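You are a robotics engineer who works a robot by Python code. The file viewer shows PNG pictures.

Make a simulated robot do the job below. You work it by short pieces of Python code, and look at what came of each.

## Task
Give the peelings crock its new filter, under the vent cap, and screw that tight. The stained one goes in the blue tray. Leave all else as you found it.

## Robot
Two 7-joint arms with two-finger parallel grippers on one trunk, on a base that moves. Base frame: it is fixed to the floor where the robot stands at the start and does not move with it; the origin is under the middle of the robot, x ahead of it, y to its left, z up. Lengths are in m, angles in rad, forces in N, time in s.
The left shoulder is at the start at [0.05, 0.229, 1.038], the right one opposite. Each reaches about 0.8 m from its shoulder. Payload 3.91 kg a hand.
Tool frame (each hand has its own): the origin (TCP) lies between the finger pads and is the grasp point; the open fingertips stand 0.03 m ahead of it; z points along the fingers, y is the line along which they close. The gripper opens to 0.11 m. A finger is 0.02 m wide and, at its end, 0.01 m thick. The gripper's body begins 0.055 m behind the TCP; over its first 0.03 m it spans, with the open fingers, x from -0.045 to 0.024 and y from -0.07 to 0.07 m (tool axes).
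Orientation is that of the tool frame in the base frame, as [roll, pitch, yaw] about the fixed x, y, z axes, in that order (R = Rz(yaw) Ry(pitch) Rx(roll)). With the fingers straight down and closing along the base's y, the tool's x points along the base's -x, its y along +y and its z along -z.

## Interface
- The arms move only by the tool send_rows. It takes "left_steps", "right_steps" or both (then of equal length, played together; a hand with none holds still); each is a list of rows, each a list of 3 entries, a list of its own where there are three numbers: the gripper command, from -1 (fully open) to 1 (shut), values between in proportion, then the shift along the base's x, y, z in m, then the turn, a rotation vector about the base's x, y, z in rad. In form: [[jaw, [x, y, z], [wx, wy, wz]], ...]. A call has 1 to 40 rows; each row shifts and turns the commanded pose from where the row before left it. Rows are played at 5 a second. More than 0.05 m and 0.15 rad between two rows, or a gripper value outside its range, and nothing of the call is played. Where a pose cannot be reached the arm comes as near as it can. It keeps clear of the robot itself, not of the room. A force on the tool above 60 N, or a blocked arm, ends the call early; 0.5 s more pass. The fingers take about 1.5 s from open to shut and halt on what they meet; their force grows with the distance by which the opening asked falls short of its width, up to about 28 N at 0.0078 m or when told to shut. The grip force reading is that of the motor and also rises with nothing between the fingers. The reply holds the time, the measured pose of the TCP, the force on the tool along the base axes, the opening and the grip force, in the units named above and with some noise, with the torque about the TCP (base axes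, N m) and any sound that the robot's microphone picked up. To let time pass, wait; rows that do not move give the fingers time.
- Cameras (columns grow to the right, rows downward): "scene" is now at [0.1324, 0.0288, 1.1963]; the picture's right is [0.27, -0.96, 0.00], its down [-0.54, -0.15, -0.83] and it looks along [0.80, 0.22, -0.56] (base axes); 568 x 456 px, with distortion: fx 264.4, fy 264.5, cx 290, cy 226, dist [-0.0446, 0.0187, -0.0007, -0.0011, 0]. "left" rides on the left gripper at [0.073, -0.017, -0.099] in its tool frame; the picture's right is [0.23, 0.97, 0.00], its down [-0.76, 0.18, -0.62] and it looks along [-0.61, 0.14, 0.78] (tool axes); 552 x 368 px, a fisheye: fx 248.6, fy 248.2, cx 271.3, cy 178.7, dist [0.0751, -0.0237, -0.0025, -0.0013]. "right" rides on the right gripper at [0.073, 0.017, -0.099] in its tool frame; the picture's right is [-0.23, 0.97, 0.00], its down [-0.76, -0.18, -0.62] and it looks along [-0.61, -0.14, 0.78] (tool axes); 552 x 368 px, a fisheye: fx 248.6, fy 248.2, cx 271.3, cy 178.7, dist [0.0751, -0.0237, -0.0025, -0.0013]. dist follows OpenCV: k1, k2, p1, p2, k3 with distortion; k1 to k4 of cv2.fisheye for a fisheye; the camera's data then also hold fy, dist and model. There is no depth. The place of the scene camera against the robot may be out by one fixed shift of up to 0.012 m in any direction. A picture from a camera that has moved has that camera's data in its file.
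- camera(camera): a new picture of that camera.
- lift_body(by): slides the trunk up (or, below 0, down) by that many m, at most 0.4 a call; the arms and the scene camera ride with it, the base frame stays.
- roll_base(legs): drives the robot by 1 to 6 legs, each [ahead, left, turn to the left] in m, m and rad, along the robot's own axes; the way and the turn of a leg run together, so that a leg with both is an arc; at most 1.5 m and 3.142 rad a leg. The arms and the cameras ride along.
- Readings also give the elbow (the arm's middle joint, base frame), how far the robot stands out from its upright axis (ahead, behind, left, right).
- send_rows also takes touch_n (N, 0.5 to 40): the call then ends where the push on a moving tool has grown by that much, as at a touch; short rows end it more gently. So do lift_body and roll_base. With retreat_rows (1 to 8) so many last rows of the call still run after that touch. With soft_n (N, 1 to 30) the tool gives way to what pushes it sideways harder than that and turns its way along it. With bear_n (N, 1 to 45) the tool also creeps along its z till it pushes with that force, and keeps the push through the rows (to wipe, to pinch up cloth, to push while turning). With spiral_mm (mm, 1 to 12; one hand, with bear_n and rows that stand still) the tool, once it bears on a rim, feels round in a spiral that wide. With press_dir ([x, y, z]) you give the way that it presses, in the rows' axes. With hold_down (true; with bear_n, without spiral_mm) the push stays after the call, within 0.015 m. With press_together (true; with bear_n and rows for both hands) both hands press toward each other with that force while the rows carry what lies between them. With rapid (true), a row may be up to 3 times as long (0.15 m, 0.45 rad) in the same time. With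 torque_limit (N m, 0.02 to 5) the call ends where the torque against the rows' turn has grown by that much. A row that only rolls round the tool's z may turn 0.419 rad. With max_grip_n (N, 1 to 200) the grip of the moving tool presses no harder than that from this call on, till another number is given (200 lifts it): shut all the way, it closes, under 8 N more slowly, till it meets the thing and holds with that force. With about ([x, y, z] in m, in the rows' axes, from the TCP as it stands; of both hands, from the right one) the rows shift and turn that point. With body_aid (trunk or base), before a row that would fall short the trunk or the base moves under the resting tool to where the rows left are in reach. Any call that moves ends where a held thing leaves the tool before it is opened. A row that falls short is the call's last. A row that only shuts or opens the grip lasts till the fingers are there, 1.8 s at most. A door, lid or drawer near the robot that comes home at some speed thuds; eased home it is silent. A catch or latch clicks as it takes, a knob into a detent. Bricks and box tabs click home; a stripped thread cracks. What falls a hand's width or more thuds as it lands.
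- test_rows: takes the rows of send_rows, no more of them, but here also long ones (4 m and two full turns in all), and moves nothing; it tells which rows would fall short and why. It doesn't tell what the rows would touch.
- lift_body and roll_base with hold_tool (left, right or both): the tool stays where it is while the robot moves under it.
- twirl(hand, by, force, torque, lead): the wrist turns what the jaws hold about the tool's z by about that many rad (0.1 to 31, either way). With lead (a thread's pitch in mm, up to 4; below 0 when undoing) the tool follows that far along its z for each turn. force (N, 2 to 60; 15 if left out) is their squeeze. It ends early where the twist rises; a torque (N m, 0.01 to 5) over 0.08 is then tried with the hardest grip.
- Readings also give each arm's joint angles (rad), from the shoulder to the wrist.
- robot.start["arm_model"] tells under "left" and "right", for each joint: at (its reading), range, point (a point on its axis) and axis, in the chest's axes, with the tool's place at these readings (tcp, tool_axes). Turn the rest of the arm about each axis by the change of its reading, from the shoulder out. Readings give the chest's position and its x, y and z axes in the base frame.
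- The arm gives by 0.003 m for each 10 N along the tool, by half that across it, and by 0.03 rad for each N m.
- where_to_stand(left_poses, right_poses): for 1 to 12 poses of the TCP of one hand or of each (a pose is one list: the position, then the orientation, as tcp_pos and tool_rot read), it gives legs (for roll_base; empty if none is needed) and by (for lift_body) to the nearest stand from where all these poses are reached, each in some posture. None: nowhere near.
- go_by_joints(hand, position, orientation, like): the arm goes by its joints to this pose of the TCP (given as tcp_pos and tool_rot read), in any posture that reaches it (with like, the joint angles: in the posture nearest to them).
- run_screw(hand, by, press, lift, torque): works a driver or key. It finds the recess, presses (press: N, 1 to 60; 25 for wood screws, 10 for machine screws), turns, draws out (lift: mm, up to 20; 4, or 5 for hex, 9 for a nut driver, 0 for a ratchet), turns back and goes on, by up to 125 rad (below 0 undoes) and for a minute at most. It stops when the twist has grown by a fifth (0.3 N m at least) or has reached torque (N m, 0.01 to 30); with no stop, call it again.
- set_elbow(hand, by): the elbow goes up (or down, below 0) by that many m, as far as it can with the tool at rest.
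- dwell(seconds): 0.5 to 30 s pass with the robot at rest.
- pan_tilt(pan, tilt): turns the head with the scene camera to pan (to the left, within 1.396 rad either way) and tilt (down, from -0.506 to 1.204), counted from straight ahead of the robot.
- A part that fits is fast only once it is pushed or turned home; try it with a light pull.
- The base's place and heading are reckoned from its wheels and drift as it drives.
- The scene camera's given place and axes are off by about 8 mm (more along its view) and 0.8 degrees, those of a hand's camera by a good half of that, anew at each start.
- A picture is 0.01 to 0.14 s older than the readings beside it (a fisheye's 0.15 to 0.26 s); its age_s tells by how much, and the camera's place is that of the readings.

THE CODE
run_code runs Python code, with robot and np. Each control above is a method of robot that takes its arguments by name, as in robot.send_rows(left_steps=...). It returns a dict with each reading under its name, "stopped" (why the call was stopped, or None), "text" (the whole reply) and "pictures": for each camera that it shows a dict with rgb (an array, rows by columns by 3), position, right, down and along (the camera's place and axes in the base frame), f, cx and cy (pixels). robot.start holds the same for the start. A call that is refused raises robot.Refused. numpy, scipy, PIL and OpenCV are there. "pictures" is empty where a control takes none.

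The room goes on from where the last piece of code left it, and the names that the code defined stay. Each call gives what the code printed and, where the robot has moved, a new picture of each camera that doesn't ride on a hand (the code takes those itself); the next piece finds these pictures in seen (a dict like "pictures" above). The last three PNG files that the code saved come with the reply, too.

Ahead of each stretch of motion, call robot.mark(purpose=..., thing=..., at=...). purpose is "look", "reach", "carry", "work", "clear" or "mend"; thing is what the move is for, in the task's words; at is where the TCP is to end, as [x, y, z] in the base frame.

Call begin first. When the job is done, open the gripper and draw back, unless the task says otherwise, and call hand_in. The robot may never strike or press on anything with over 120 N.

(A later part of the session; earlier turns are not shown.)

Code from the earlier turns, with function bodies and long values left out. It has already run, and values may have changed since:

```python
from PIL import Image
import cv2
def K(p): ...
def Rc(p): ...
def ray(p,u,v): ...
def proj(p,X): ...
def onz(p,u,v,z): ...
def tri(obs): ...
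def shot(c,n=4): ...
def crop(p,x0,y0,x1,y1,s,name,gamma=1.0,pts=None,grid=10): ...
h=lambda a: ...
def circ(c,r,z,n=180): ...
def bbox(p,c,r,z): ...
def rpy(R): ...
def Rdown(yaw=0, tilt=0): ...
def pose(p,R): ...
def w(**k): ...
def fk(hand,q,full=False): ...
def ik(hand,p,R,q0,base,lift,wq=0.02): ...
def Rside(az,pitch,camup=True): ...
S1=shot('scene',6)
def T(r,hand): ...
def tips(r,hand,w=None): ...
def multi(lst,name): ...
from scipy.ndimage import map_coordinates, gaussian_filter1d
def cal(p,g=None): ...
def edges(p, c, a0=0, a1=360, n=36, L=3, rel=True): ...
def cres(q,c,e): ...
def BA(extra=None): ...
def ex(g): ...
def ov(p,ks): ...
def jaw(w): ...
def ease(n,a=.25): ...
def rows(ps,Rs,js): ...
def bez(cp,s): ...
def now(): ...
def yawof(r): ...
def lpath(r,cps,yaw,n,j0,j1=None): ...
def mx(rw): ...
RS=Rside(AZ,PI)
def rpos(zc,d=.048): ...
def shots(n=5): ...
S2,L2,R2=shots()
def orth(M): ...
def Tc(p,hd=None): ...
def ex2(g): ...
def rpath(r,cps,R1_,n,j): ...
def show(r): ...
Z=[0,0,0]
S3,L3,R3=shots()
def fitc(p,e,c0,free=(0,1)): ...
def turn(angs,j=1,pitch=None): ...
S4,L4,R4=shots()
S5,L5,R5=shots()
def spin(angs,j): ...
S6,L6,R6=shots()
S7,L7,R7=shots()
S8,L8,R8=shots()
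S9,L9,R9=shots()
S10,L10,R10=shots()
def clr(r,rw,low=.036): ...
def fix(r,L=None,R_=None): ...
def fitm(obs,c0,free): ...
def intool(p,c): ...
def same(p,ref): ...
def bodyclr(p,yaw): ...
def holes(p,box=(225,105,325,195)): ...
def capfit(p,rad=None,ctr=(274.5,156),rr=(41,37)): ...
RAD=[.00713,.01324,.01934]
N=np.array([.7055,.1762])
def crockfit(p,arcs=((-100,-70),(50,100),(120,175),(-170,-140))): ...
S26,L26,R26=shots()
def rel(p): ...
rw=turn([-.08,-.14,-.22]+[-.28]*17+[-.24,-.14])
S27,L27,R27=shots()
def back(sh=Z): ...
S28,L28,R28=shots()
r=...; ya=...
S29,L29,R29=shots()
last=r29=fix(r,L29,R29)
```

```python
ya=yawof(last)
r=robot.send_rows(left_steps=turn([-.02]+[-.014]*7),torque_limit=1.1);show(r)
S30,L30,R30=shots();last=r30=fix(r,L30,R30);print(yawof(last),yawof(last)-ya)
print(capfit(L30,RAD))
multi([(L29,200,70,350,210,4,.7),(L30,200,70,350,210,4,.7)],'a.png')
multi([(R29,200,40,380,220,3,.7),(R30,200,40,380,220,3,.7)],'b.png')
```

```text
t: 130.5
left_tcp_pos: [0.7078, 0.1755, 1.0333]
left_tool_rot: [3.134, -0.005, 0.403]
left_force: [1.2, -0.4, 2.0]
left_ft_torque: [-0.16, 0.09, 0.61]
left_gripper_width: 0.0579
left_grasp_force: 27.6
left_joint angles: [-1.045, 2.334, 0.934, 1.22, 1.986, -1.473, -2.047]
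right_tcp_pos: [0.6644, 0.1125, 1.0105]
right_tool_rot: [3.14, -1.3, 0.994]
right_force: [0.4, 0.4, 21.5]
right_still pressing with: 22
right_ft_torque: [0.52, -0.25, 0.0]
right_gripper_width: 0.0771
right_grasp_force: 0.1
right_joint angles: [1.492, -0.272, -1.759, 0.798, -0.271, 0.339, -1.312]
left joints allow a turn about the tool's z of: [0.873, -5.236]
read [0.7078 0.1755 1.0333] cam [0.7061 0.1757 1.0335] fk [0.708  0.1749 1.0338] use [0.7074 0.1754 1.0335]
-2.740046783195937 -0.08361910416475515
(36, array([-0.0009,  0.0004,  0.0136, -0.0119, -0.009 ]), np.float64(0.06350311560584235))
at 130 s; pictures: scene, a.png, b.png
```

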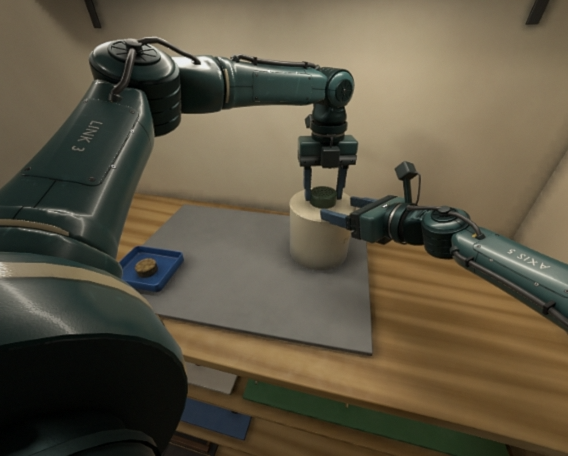

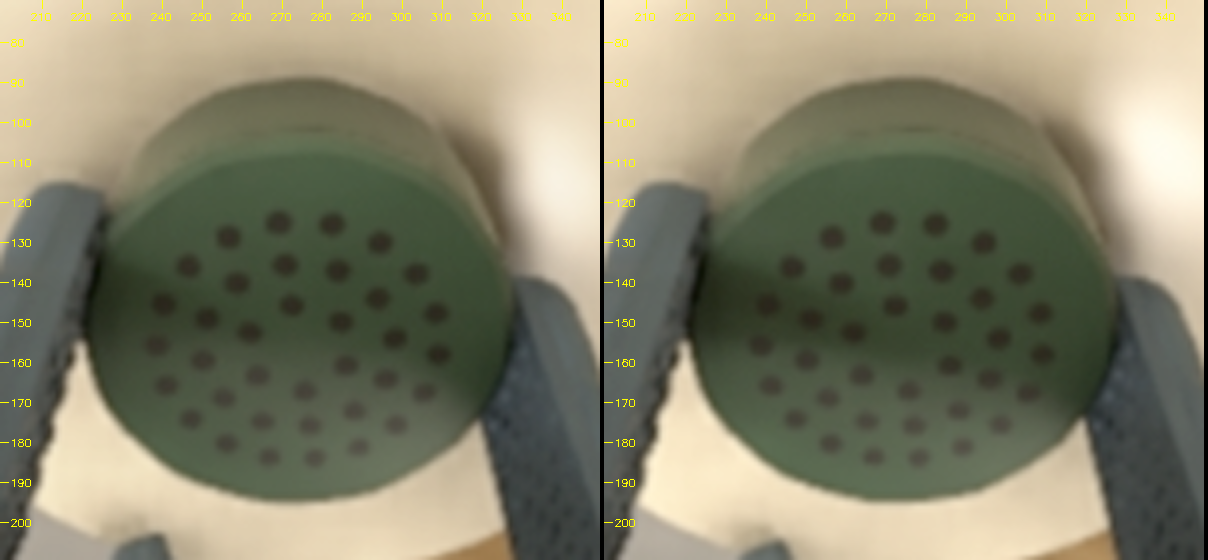

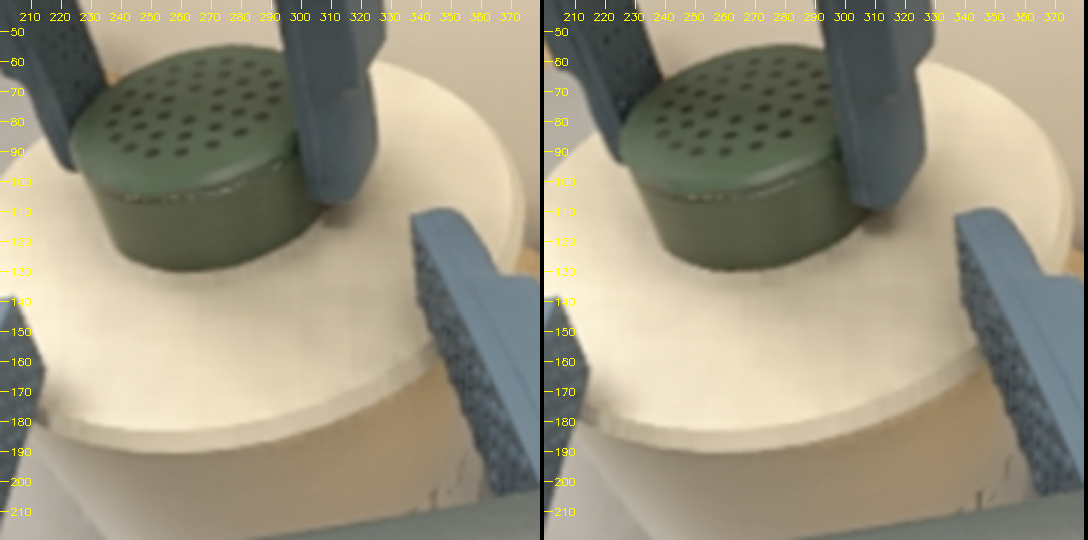

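```python
def unwrap(p,ref,cen):
    q=cal(same(p,ref));t=np.arange(4.0,5.3,.004);z=np.arange(.945,.895,-.0004)
    TT,ZZ=np.meshgrid(t,z);X=np.stack([cen[0]+.072*np.cos(TT),cen[1]+.072*np.sin(TT),ZZ],-1).reshape(-1,3)
    u=proj(q,X);return map_coordinates(p['rgb'].astype(float).mean(2),[u[:,1],u[:,0]],order=3).reshape(TT.shape)
ims=[]
for nm,p,s_ in(('3',R3,S3),('4',R4,S4),('10',R10,S10),('28',R28,S28),('29',R29,S29),('30',R30,S30)):
    row=[]
    for pp,ref in((p,R29),(s_,S29)):
        q=same(pp,ref);k=np.array([*N,.0738,.9925])
        arcs=((-100,-60),(60,100),(160,200)) if ref is R29 else ((60,170),(-70,-50))
        for i in range(3): k,sd=fitc(q,np.vstack([x for x in [edges(q,k,a,b,14,L=3) for a,b in arcs] if len(x)]),k,(0,1))
        U=unwrap(pp,ref,k);U=U/cv2.GaussianBlur(U,(0,0),15);row.append(np.clip((U-.8)/.3,0,1)*255);print(nm,k[:2],sd,end=' ')
    print();ims.append(np.hstack(row))
im=np.vstack(ims).astype(np.uint8);im=cv2.cvtColor(im,cv2.COLOR_GRAY2RGB);im[::4,::25]=(255,0,0)
Image.fromarray(im).resize((im.shape[1]*2,int(im.shape[0]*1.4))).save('a.png')
multi([(p,325,180,370,220,6,.7) for p in (R3,R4,R28,R29,R30)],'b.png')
```

```text
3 [0.7039 0.1738] 0.63 3 [0.706  0.1766] 0.92 
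4 [0.7036 0.1744] 0.49 4 [0.7066 0.1772] 0.76 
10 [0.7037 0.1747] 0.4 10 [0.7057 0.1773] 0.82 
28 [0.7038 0.1748] 0.37 28 [0.706  0.1772] 0.76 
29 [0.7047 0.1736] 0.56 29 [0.7067 0.1764] 1.01 
30 [0.7055 0.173 ] 0.54 30 [0.7071 0.1756] 0.9
at 130 s; pictures: a.png, b.png
```

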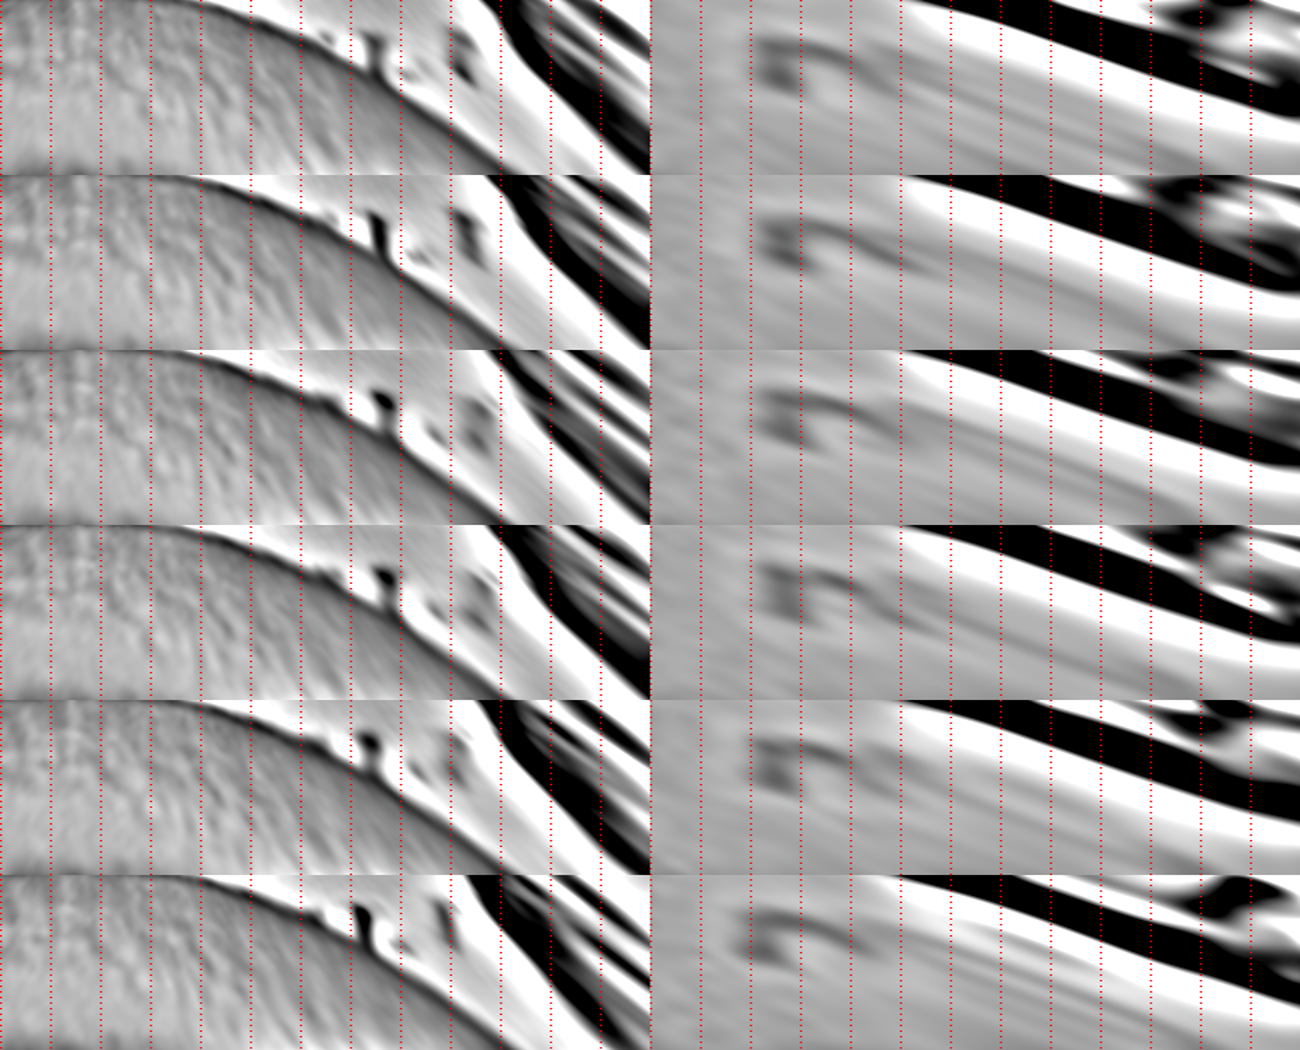

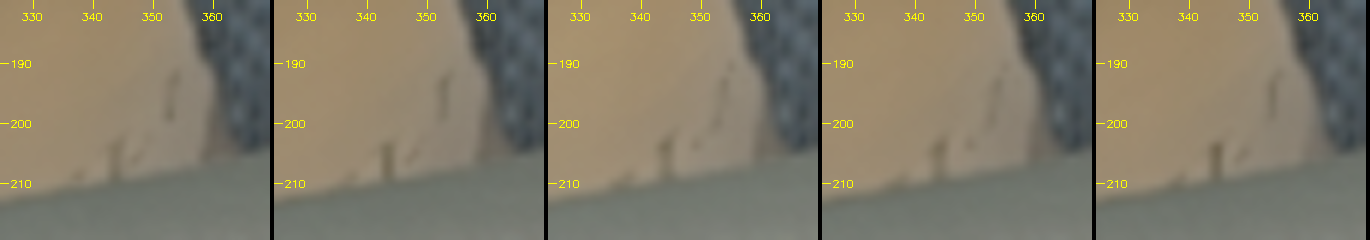

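```python
ya=yawof(last)
r=robot.send_rows(left_steps=turn([-.016]*12),torque_limit=.4);show(r)
S31,L31,R31=shots();last=r31=fix(r,L31,R31);print(yawof(last),yawof(last)-ya)
print(capfit(L31,RAD))
def labels(lst):
    ims=[]
    for p,s_ in lst:
        row=[]
        for pp,ref in((p,R29),(s_,S29)):
            q=same(pp,ref);k=np.array([*N,.0738,.9925])
            arcs=((-100,-60),(60,100),(160,200)) if ref is R29 else ((60,170),(-70,-50))
            for i in range(4): k,sd=fitc(q,np.vstack([x for x in [edges(q,k,a,b,14,L=5 if i<2 else 3) for a,b in arcs] if len(x)]),k,(0,1))
            U=unwrap(pp,ref,k);U=U/cv2.GaussianBlur(U,(0,0),15);row.append(np.clip((U-.8)/.3,0,1)*255);print(k[:2],sd,end=' ')
        print();ims.append(np.hstack(row))
    im=np.vstack(ims).astype(np.uint8);im=cv2.cvtColor(im,cv2.COLOR_GRAY2RGB);im[::4,::25]=(255,0,0)
    Image.fromarray(im).resize((im.shape[1]*2,int(im.shape[0]*1.4))).save('c.png')
multi([(L30,200,70,350,210,4,.7),(L31,200,70,350,210,4,.7)],'a.png')
multi([(R30,200,40,380,220,3,.7),(R31,200,40,380,220,3,.7)],'b.png')
labels([(R3,S3),(R30,S30),(R31,S31)])
```

```text
t: 133.2
left_tcp_pos: [0.7075, 0.1743, 1.0339]
left_tool_rot: [3.134, -0.002, 0.211]
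left_force: [3.2, -1.0, -0.1]
left_ft_torque: [-0.43, 0.02, 0.57]
left_gripper_width: 0.0579
left_grasp_force: 28.4
left_joint angles: [-1.025, 2.346, 0.888, 1.215, 2.021, -1.456, -2.255]
right_tcp_pos: [0.6647, 0.1125, 1.0105]
right_tool_rot: [3.14, -1.3, 0.994]
right_force: [-0.5, 0.9, 22.7]
right_still pressing with: 22
right_ft_torque: [0.43, -0.37, -0.03]
right_gripper_width: 0.0771
right_grasp_force: 0.1
right_joint angles: [1.491, -0.272, -1.758, 0.796, -0.271, 0.339, -1.312]
left joints allow a turn about the tool's z of: [0.698, -5.411]
read [0.7075 0.1743 1.0339] cam [0.7067 0.1756 1.0343] fk [0.7082 0.1757 1.0333] use [0.7075 0.1749 1.0339]
-2.9335201861130114 -0.19347340291707438
(36, array([-0.001 ,  0.0004,  0.0138, -0.0065, -0.0059]), np.float64(0.0819207318494595))
[0.7038 0.1738] 0.67 [0.7061 0.1767] 0.93 
[0.7055 0.173 ] 0.55 [0.707  0.1757] 0.88 
[0.7053 0.173 ] 0.54 [0.7062 0.1756] 0.85
at 133 s; pictures: scene, a.png, b.png, c.png
```

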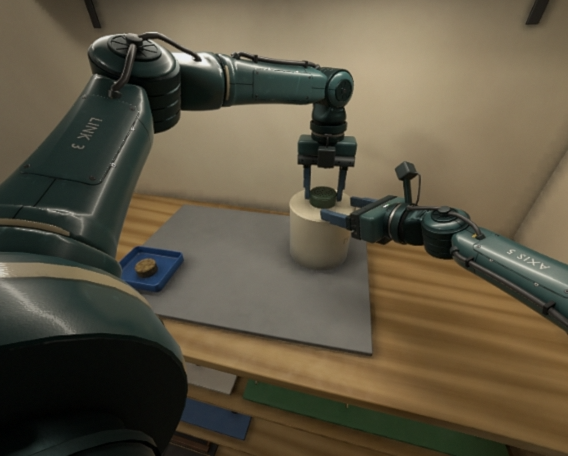

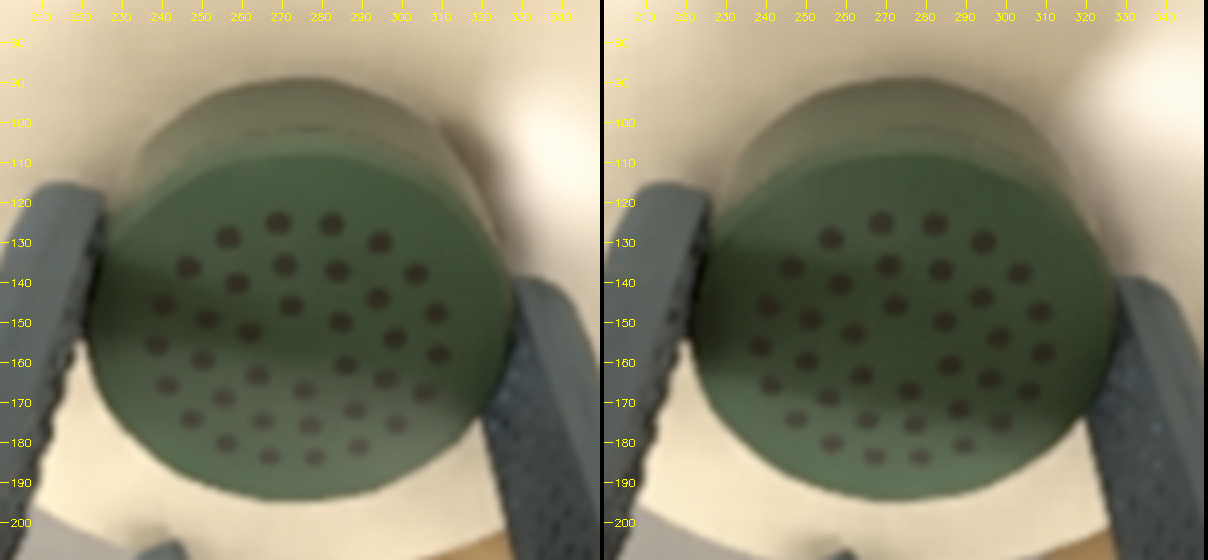

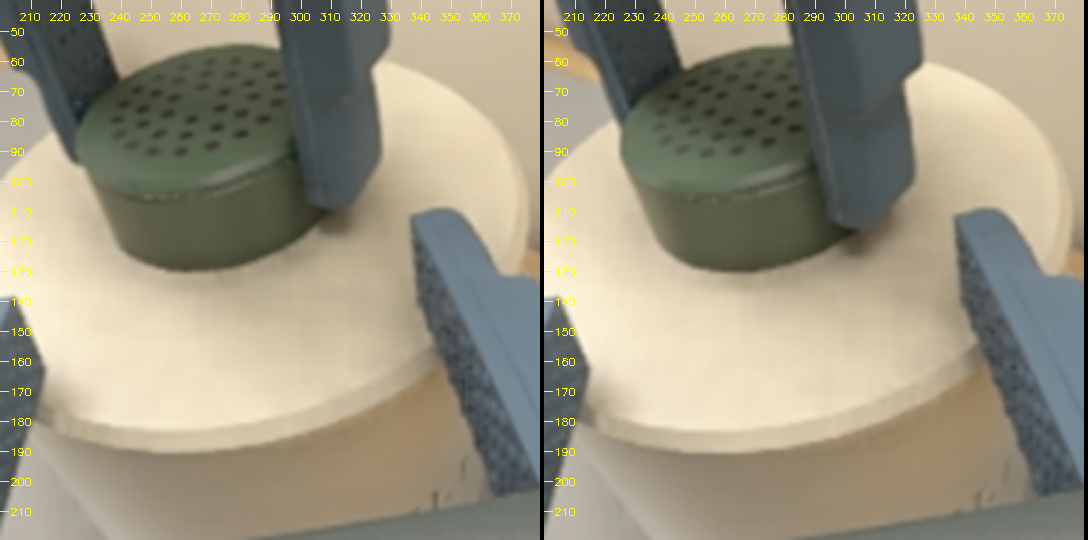

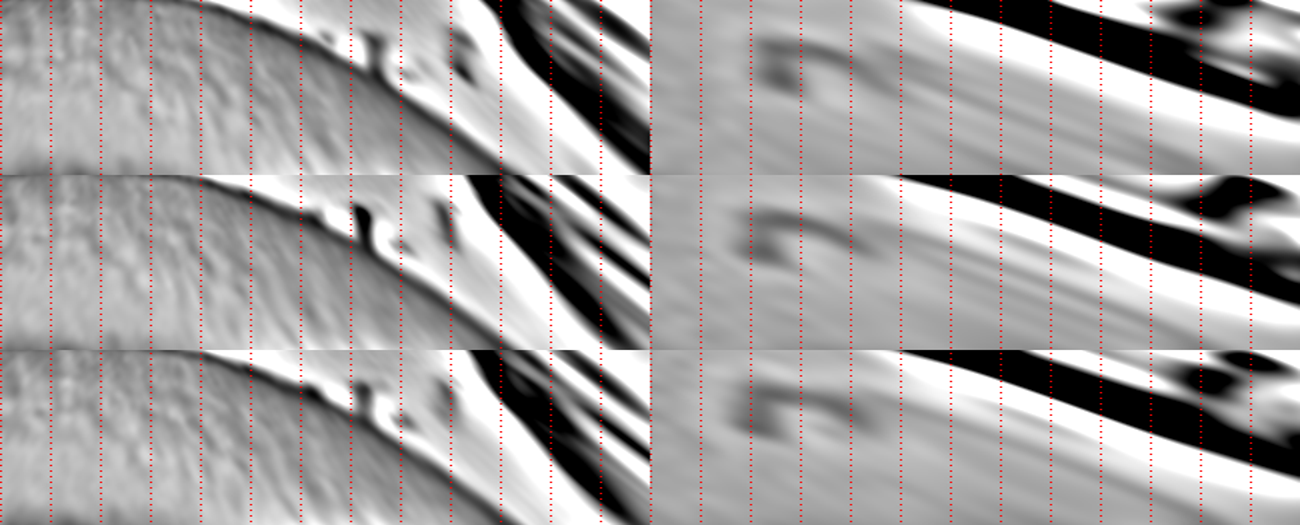

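```python
print(r['text'][-300:]);print([k for k in r if 'sound' in k or 'hear' in k])
L31b=same(shot('left',12),L31)
def hgt(p,arcs):
    k=np.array([*Tc(p)[0][:2],.0738,.9925])
    for i in range(4):
        e=np.vstack([x for x in [edges(p,k,a,b,40,L=3 if i<2 else 1.5) for a,b in arcs] if len(x)]);k,sd=fitc(p,e,k,(0,1,3))
    f=capfit(p,RAD)[1];d=intool(p,k)-f[:3]
    return np.round(d*1000,2),sd,round((d[2]+d[0]*1.55)*1000,2),len(e)
for a,p in ((0,L3),(1.14,L4),(5.4,L5),(9.77,L7),(15.25,L9),('on',L26),(-5.58,L27),(-11.14,L28),(-16.03,L29),(-16.11,L30),(-16.3,L31),(-16.3,L31b)):
    print(a,hgt(p,((-100,-75),(50,100),(5,30))),hgt(p,((-170,-85),(50,175),(5,30))))
```

```text
5.411]
trunk travel left (down, up): [-0.358, 0.145]
robot x, y, heading: [0.0543, 0.0496, -0.413]
stands out: [0.617, 0.295, 0.509, 0.295]
chest position: [0.0567, 0.0486, 1.1386]
chest axes: [[0.9162, -0.4008, 0.0017], [0.4008, 0.9162, 0.0011], [-0.002, -0.0003, 1.0]]
head pan, tilt: [0.75, 0.618]
[]
0 (array([ 0.6 , -0.2 , 27.28]), np.float64(0.4), np.float64(28.21), 79) (array([ 0.96, -0.24, 27.03]), np.float64(0.36), np.float64(28.51), 99)
1.14 (array([ 0.35, -0.21, 27.91]), np.float64(0.31), np.float64(28.46), 100) (array([ 1.08, -0.28, 27.35]), np.float64(0.26), np.float64(29.03), 106)
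5.4 (array([-0.75, -0.4 , 30.71]), np.float64(0.28), np.float64(29.55), 101) (array([ 1.17, -0.22, 29.24]), np.float64(0.16), np.float64(31.05), 102)
9.77 (array([-0.59, -0.19, 32.74]), np.float64(0.41), np.float64(31.83), 108) (array([ 1.03, -0.12, 31.42]), np.float64(0.29), np.float64(33.02), 107)
15.25 (array([-0.2 , -0.16, 35.2 ]), np.float64(0.34), np.float64(34.89), 111) (array([ 0.94, -0.23, 34.24]), np.float64(0.26), np.float64(35.7), 111)
on (array([-0.34, -0.3 , 35.65]), np.float64(0.38), np.float64(35.13), 111) (array([ 1.16, -0.3 , 34.38]), np.float64(0.26), np.float64(36.17), 107)
-5.58 (array([ 1.05, -0.44, 32.13]), np.float64(0.4), np.float64(33.75), 86) (array([ 1.09, -0.36, 32.24]), np.float64(0.34), np.float64(33.92), 97)
-11.14 (array([ 0.91, -0.27, 29.43]), np.float64(0.33), np.float64(30.83), 84) (array([ 1.15, -0.23, 29.26]), np.float64(0.24), np.float64(31.04), 95)
-16.03 (array([-0.28, -0.51, 27.62]), np.float64(0.27), np.float64(27.19), 109) (array([ 1.06, -0.41, 26.69]), np.float64(0.29), np.float64(28.33), 113)
-16.11 (array([-0.41, -0.55, 27.71]), np.float64(0.27), np.float64(27.08), 107) (array([ 1.22, -0.44, 26.57]), np.float64(0.24), np.float64(28.46), 112)
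-16.3 (array([-0.17, -0.66, 27.53]), np.float64(0.27), np.float64(27.28), 102) (array([ 1.32, -0.52, 26.47]), np.float64(0.27), np.float64(28.51), 109)
-16.3 (array([-0.19, -0.65, 27.59]), np.float64(0.28), np.float64(27.3), 102) (array([ 1.31, -0.51, 26.5 ]), np.float64(0.3), np.float64(28.53), 110)
at 133 s; pictures: none, as the robot has not moved
```

```python
r=robot.dwell(seconds=1.0);show(r)
```

```text
t: 134.2
left_tcp_pos: [0.7076, 0.1743, 1.0339]
left_tool_rot: [3.135, -0.002, 0.203]
left_force: [1.8, -0.5, 0.1]
left_mean force: [2.17, -0.26, -0.01]
left_ft_torque: [-0.27, -0.05, 0.47]
left_gripper_width: 0.0579
left_grasp_force: 28.1
left_joint angles: [-1.025, 2.346, 0.89, 1.215, 2.021, -1.457, -2.262]
right_tcp_pos: [0.6647, 0.1126, 1.0105]
right_tool_rot: [3.141, -1.301, 0.992]
right_force: [-1.3, -0.3, 22.1]
right_mean force: [-0.17, -0.09, 21.98]
right_still pressing with: 22
right_ft_torque: [0.54, -0.28, 0.02]
right_gripper_width: 0.0771
right_grasp_force: 0.0
right_joint angles: [1.491, -0.272, -1.758, 0.798, -0.271, 0.339, -1.312]
at 134 s; pictures: scene
```

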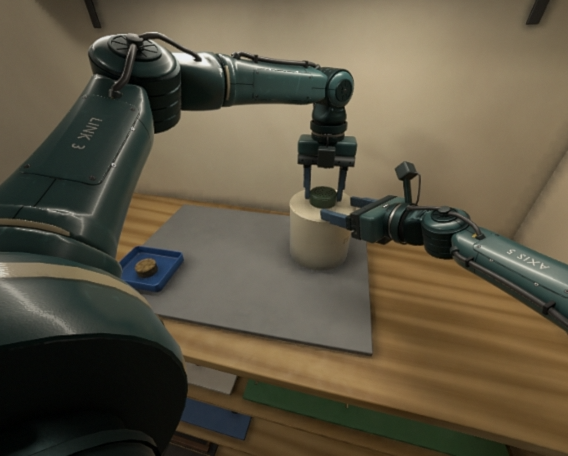

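```python
ya=yawof(r)
r=robot.send_rows(left_steps=turn([-.025]*20),torque_limit=.5);show(r)
S32,L32,R32=shots();last=r32=fix(r,L32,R32);print(yawof(last),yawof(last)-ya)
print(capfit(L32,RAD),hgt(L32,((-170,-85),(50,175),(5,30))))
multi([(L31,200,70,350,210,4,.7),(L32,200,70,350,210,4,.7)],'a.png')
multi([(R31,200,40,380,220,3,.7),(R32,200,40,380,220,3,.7)],'b.png')
labels([(R3,S3),(R31,S31),(R32,S32)])
```

```text
t: 138.5
left_tcp_pos: [0.7065, 0.1757, 1.0329]
left_tool_rot: [3.135, -0.003, -0.286]
left_force: [2.7, -0.4, -0.1]
left_ft_torque: [-0.15, 0.09, 0.61]
left_gripper_width: 0.0584
left_grasp_force: 28.7
left_joint angles: [-1.045, 2.332, 0.934, 1.215, 1.993, -1.477, -2.744]
right_tcp_pos: [0.6647, 0.1127, 1.0105]
right_tool_rot: [3.139, -1.303, 0.995]
right_force: [0.0, 0.9, 22.3]
right_still pressing with: 22
right_ft_torque: [0.5, -0.3, -0.01]
right_gripper_width: 0.0771
right_grasp_force: 0.2
right_joint angles: [1.491, -0.272, -1.758, 0.798, -0.271, 0.339, -1.314]
left joints allow a turn about the tool's z of: [0.175, -5.934]
read [0.7065 0.1757 1.0329] cam [0.7068 0.1761 1.0341] fk [0.708  0.1762 1.0345] use [0.7069 0.1759 1.0335]
-3.4299650974210567 -0.49137244383126344
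(36, array([-0.0001,  0.0004,  0.014 , -0.0096, -0.0065]), np.float64(0.07044159414588318)) (array([ 1.07, -0.65, 26.91]), np.float64(0.26), np.float64(28.57), 96)
[0.7038 0.1738] 0.67 [0.7061 0.1767] 0.93 
[0.7053 0.173 ] 0.54 [0.7062 0.1756] 0.85 
[0.7059 0.1733] 0.52 [0.7071 0.1761] 0.95
at 138 s; pictures: scene, a.png, b.png, c.png
```

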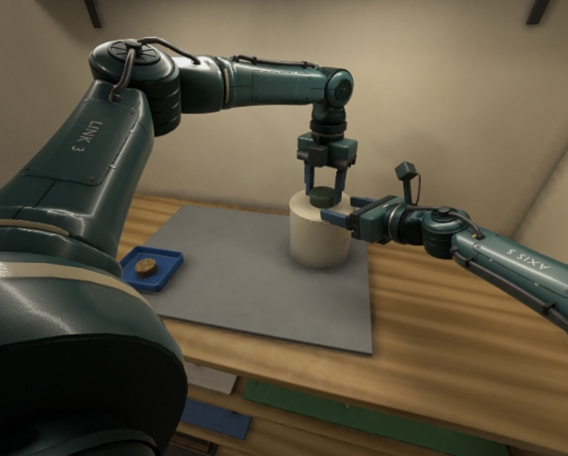

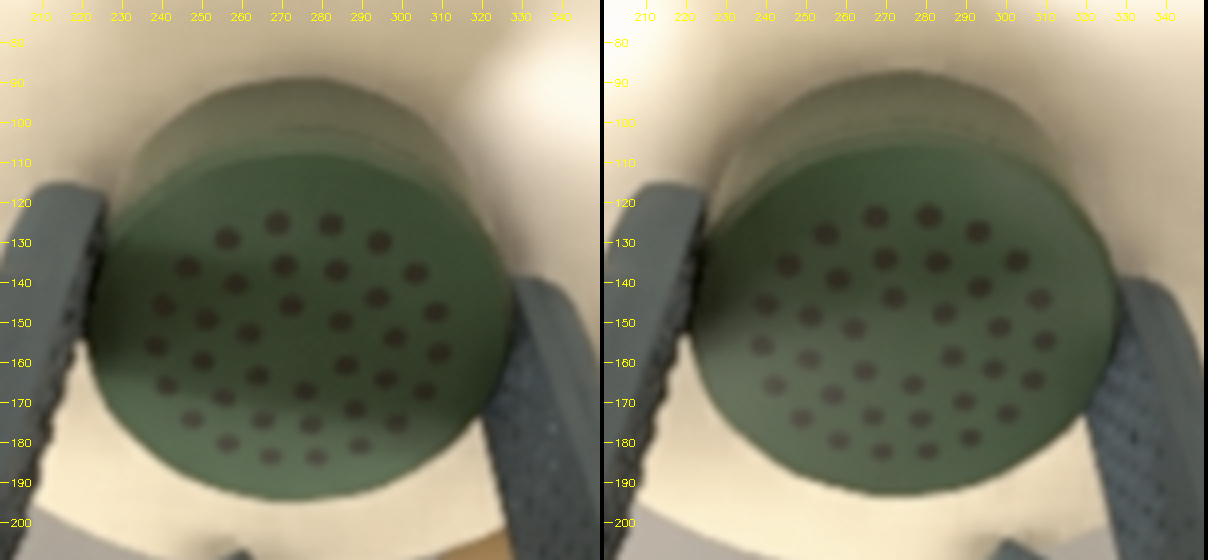

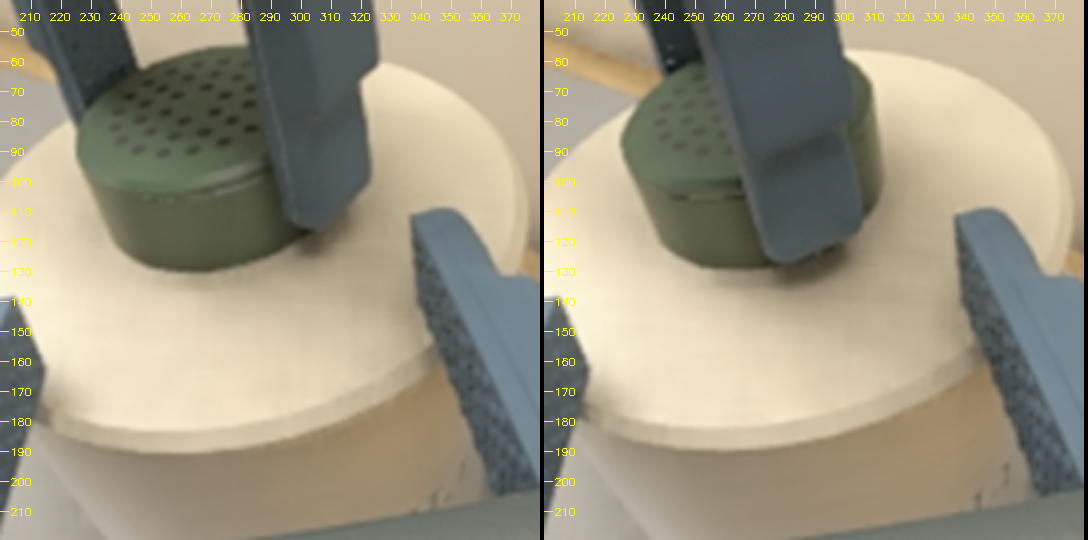

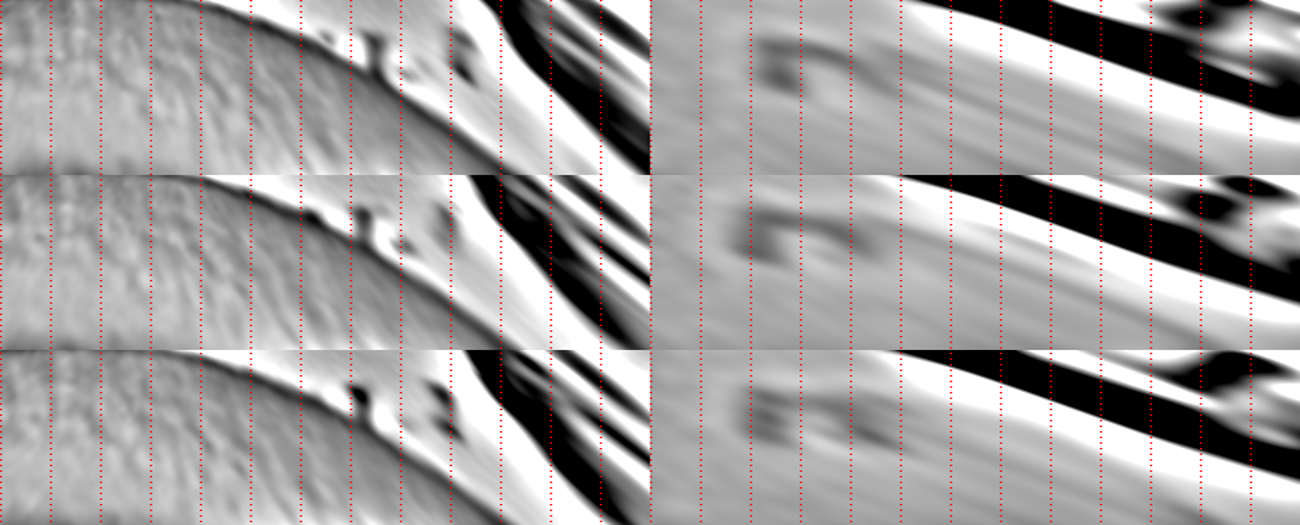

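```python
R32b=same(shot('right',14),R32);L32b=same(shot('left',14),L32)
def hedges(p,c,a0,a1,n,test=None,W=3.0):
    q=cal(p);b=np.arctan2(c[1]-q['position'][1],c[0]-q['position'][0]);t=np.radians(np.linspace(a0,a1,n))+b
    f=lambda t,dr=0:proj(q,np.stack([c[0]+(c[2]+dr)*np.cos(t),c[1]+(c[2]+dr)*np.sin(t),0*t+c[3]],1))
    u=f(t);tg=f(t+.01)-f(t-.01);nm=np.stack([tg[:,1],-tg[:,0]],1);nm/=np.linalg.norm(nm,axis=1)[:,None];nm*=np.sign(((f(t,.002)-u)*nm).sum(1))[:,None]
    s=np.linspace(-W,W,61);o=[];im=p['rgb'].astype(float)
    for a,m in zip(u,nm):
        xy=a+s[:,None]*m;v=np.stack([map_coordinates(im[...,k],[xy[:,1],xy[:,0]],order=1) for k in range(3)],1)
        vi,vo=v[:6].mean(0),v[-6:].mean(0)
        if np.linalg.norm(vi-vo)<25 or (test and not test(vi,vo)): continue
        w=(v-vo)@(vi-vo)/((vi-vo)@(vi-vo));d=-W+np.trapezoid(w,s)
        if abs(d)<2.2: o.append(a+d*m)
    return np.array(o).reshape(-1,2)
cream=lambda v:v[0]>v[1]>v[2] and v[0]>110
green=lambda v:v[1]>v[2]+6 and v[1]>v[0]-6 and v[0]<125
def meas(p,zg):
    p=same(p,R29);k=np.array([.7045,.174,.0738,.9935])
    for i in range(4):
        e=np.vstack([hedges(p,k,-95,-30,50,lambda a,b:cream(a) and b[0]>b[2]),hedges(p,k,52,100,40,lambda a,b:cream(a))]);k,sd=fitc(p,e,k,(0,1))
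    k2=np.r_[k[:2],.0738,.990]
    for i in range(4): k2,s2=fitc(p,hedges(p,k2,160,205,40,W=2.5),k2,(3,))
    b=np.r_[k[:2],.0297,zg-.0235]
    for i in range(4):
        e=hedges(p,b,115,245,70,lambda a,b:green(a) and cream(b));b,sb=fitc(p,e,b,(3,))
    t=np.r_[k[:2],.0294,zg]
    for i in range(4):
        e2=hedges(p,t,-70,70,70,lambda a,b:green(a) and cream(b));t,st=fitc(p,e2,t,(3,))
    return k[:2],sd,'rimlow %.2f bottom %.2f (%d,%.2f) top %.2f (%d,%.2f)'%(k2[3]*1000-990,b[3]*1000-990,len(e),sb,t[3]*1000-1010,len(e2),st)
for a,th,p in (('0',0,R3),('1.14',1.14,R4),('5.4',5.4,R5),('7.85',7.85,R6),('9.77',9.77,R7),('12.85',12.85,R8),('15.25',15.25,R9),('on',16,R26),('-5.58',10.4,R27),('-11.14',4.9,R28),('-16.03',0,R29),('-16.11',0,R30),('-16.3',0,R31),('-16.75',0,R32b)):
    try: print(a,*meas(p,1.0205+th*.0004775))
    except Exception as ex_: print(a,'fail')
print(hgt(L32b,((-170,-85),(50,175),(5,30))))
```

```text
0 [0.7043 0.1736] 0.67 rimlow 2.36 bottom 6.51 (30,0.12) top 10.21 (15,0.64)
numpy/_core/_methods.py:222: RuntimeWarning: Degrees of freedom <= 0 for slice
  ret = _var(a, axis=axis, dtype=dtype, out=out, ddof=ddof,
numpy/_core/_methods.py:180: RuntimeWarning: invalid value encountered in divide
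  arrmean = um.true_divide(arrmean, div, out=arrmean,
numpy/_core/_methods.py:214: RuntimeWarning: invalid value encountered in scalar divide
  ret = ret.dtype.type(ret / rcount)
1.14 [0.7027 0.1718] 0.74 rimlow 0.00 bottom 9.52 (65,0.23) top 11.73 (65,0.53)
5.4 [0.7031 0.1716] 0.76 rimlow 0.00 bottom 11.63 (19,0.49) top 13.66 (27,0.34)
7.85 [0.7029 0.1713] 0.75 rimlow 0.00 bottom 11.66 (29,0.43) top 14.92 (30,0.22)
9.77 [0.7028 0.1718] 0.72 rimlow 0.00 bottom 13.91 (13,0.44) top 15.57 (20,0.64)
12.85 [0.7034 0.172 ] 0.74 rimlow 0.00 bottom 15.03 (26,0.49) top 16.88 (15,0.19)
15.25 [0.7031 0.172 ] 0.72 rimlow 0.00 bottom 16.49 (17,0.45) top 18.04 (20,0.54)
on [0.7032 0.1726] 0.75 rimlow 0.00 bottom 17.03 (15,0.45) top 18.35 (19,0.60)
-5.58 [0.7029 0.1723] 0.7 rimlow 0.00 bottom 13.29 (19,0.29) top 15.83 (16,0.28)
-11.14 [0.7031 0.1726] 0.73 rimlow 0.00 bottom 10.42 (27,0.34) top 13.06 (15,0.33)
-16.03 [0.7039 0.1713] 0.72 rimlow 0.00 bottom 8.83 (55,0.18) top 11.24 (44,0.29)
-16.11 [0.7046 0.1704] 0.71 rimlow 0.00 bottom 9.04 (54,0.20) top 11.30 (40,0.33)
-16.3 [0.7041 0.17  ] 0.76 rimlow 0.00 bottom 9.39 (45,0.26) top 11.44 (27,0.20)
-16.75 [0.7053 0.1711] 0.71 rimlow 0.00 bottom 8.65 (39,0.39) top 10.59 (19,0.83)
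(array([ 0.98, -0.62, 27.03]), np.float64(0.29), np.float64(28.55), 97)
at 138 s; pictures: none, as the robot has not moved
```

```python
robot.mark(purpose='clear',thing='vent cap',at=[.7065,.176,1.07])
r=robot.send_rows(left_steps=[[jaw(.069),Z,Z]]+[[jaw(.069),[0,0,dz],Z] for dz in(.005,.011,.013)]+[[jaw(.076),[0,0,.008],Z]]);show(r)
S33,L33,R33=shots(8);last=r33=fix(r,L33,R33)
for p in (L2,L33):
    k=np.array([.7064,.176,.0738,.9925])
    for i in range(4):
        e=np.vstack([x for x in [edges(p,k,a,b,40,L=3 if i<2 else 1.5) for a,b in ((-150,-85),(70,150),(-25,30))] if len(x)]);k,sd=fitc(p,e,k,(0,1,3))
    c=np.r_[k[:2],.0294,1.0205]
    for i in range(3): c,sc=fitc(p,edges(p,c,-80,80,40,L=2.5),c,(3,))
    print(k,sd,c[3]-k[3],sc)
print(*meas(R33,1.0205))
multi([(S2,280,170,365,230,7,.8),(S33,280,170,365,230,7,.8)],'a.png')
multi([(R3,200,30,340,150,4,.7),(R33,200,30,340,150,4,.7)],'b.png')
multi([(L2,165,0,385,200,3,.8),(L33,165,0,385,200,3,.8)],'c.png')
```

```text
t: 140.1
left_tcp_pos: [0.7071, 0.1757, 1.072]
left_tool_rot: [-3.141, -0.006, -0.313]
left_force: [-0.2, -0.2, 0.6]
left_ft_torque: [-0.02, 0.03, -0.02]
left_gripper_width: 0.0764
left_grasp_force: 0.2
left_joint angles: [-0.995, 2.36, 0.948, 1.166, 2.009, -1.557, -2.787]
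right_tcp_pos: [0.6646, 0.1124, 1.0105]
right_tool_rot: [3.141, -1.301, 0.993]
right_force: [0.8, 0.8, 21.9]
right_still pressing with: 22
right_ft_torque: [0.46, -0.3, 0.0]
right_gripper_width: 0.0771
right_grasp_force: 0.0
right_joint angles: [1.491, -0.272, -1.758, 0.796, -0.271, 0.34, -1.312]
left joints allow a turn about the tool's z of: [0.175, -5.934]
read [0.7071 0.1757 1.072 ] cam [0.7066 0.1759 1.0699] fk [0.7082 0.1756 1.0716] use [0.7072 0.1757 1.0714]
[0.7049 0.177  0.0738 0.992 ] 0.49 0.026796979730347448 0.86
[0.7065 0.1771 0.0738 0.9933] 0.55 0.026514841044786408 0.97
[0.7053 0.1715] 0.73 rimlow 0.00 bottom 8.37 (56,0.40) top 10.98 (27,0.64)
at 140 s; pictures: scene, a.png, b.png, c.png
```

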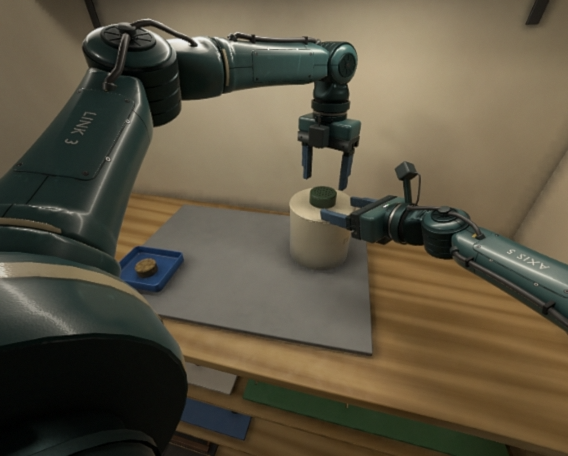

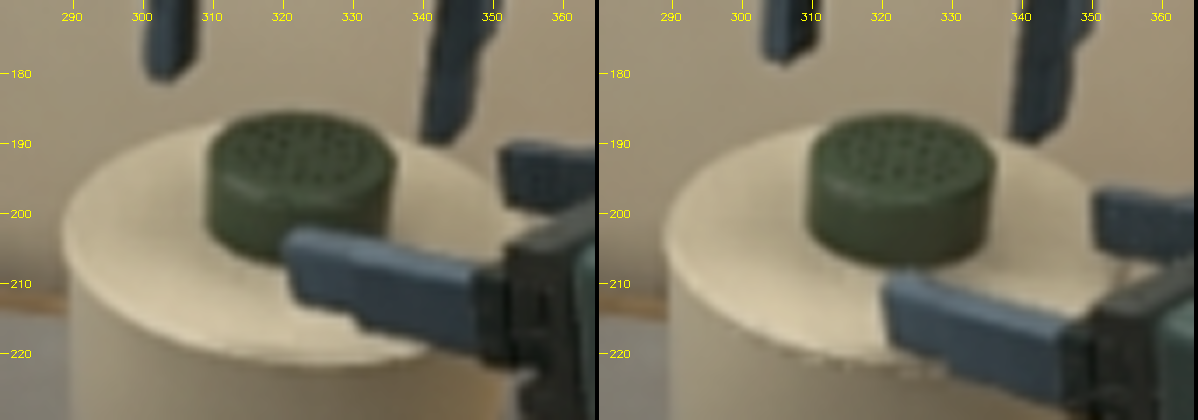

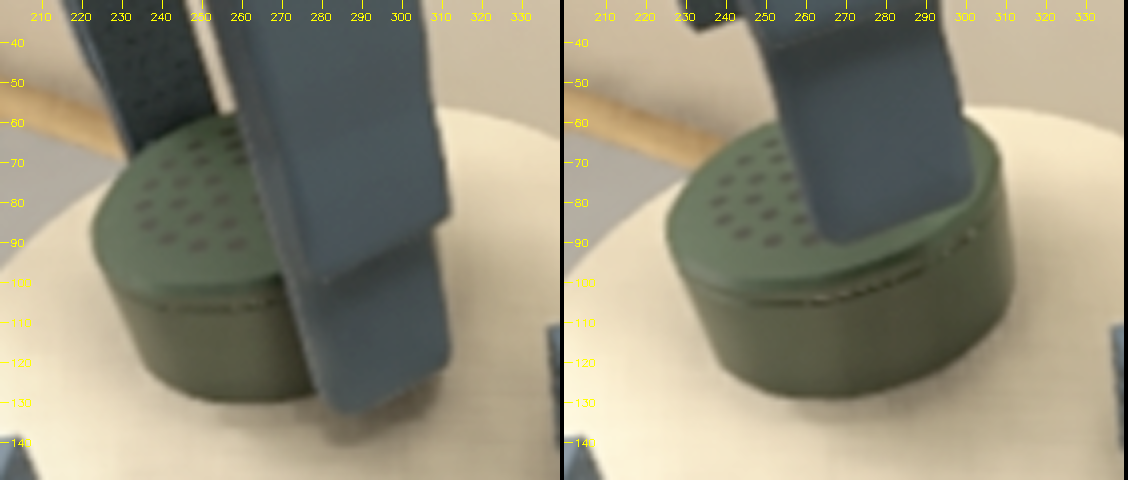

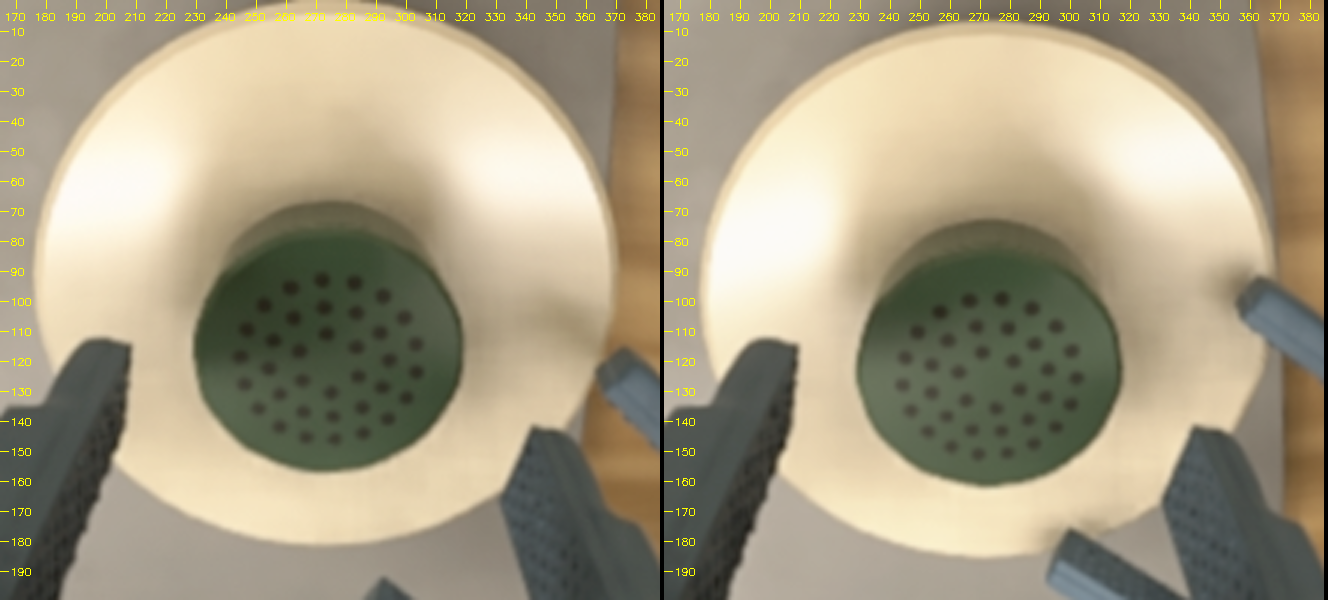

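```python
n=11;p,R=T(last,'right')
RR_=rpath(last,[p+[0,0,.06],p+[-.12,-.11,.09]],RS,n,jaw(.076))
for i,a in enumerate(RR_):
    if i>=3: a[0]=float(np.interp(i,[2,8],[jaw(.076),-1]))
LL_=lpath(last,[[.70,.18,1.12],[.57,.28,1.14]],-2.6,n,jaw(.076),-1)
t_=robot.test_rows(left_steps=LL_,right_steps=RR_)['text'];print(t_,mx(LL_),mx(RR_))
assert t_.startswith('every row')
robot.mark(purpose='clear',thing='peelings crock',at=[.57,.28,1.14])
r=robot.send_rows(left_steps=LL_,right_steps=RR_);show(r)
S34,L34,R34=shots()
multi([(S1,100,170,380,320,2,.8,None,20),(S34,100,170,380,320,2,.8,None,20)],'a.png')
crop(R34,0,0,552,368,2,'b.png',.9,grid=20)
multi([(S1,280,170,365,275,6,.8),(S34,280,170,365,275,6,.8)],'c.png')
```

```text
every row is in reach (np.float64(0.021406214921398437), np.float64(0.09450482183113314)) (np.float64(0.02186858818965033), np.float64(0.0034688470674741462))
t: 142.4
left_tcp_pos: [0.5969, 0.2609, 1.1326]
left_tool_rot: [3.133, -0.009, 0.395]
left_force: [0.3, 0.2, 0.6]
left_ft_torque: [0.01, -0.02, 0.01]
left_gripper_width: 0.1087
left_grasp_force: 0.0
left_joint angles: [-0.52, 1.997, 0.817, 1.658, 1.962, -1.766, -1.937]
right_tcp_pos: [0.5666, 0.0328, 1.0816]
right_tool_rot: [-3.137, -1.252, 1.004]
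right_force: [-0.7, 1.2, 0.8]
right_ft_torque: [-0.04, -0.02, -0.03]
right_gripper_width: 0.1098
right_grasp_force: 0.0
right_joint angles: [1.827, 0.178, -1.885, 1.552, -0.258, 0.133, -1.077]
left joints allow a turn about the tool's z of: [1.047, -5.236]
the right forearm leant on something, up to 48 N
hardest press of base, trunk or arm so far: 37 N
stops so far: 1
stopped in row 10 (right hand): the arm was blocked; the commanded pose is now the measured one
at 142 s; hardest press of base, trunk or arm so far: 37 N; pictures: scene, a.png, b.png, c.png
```

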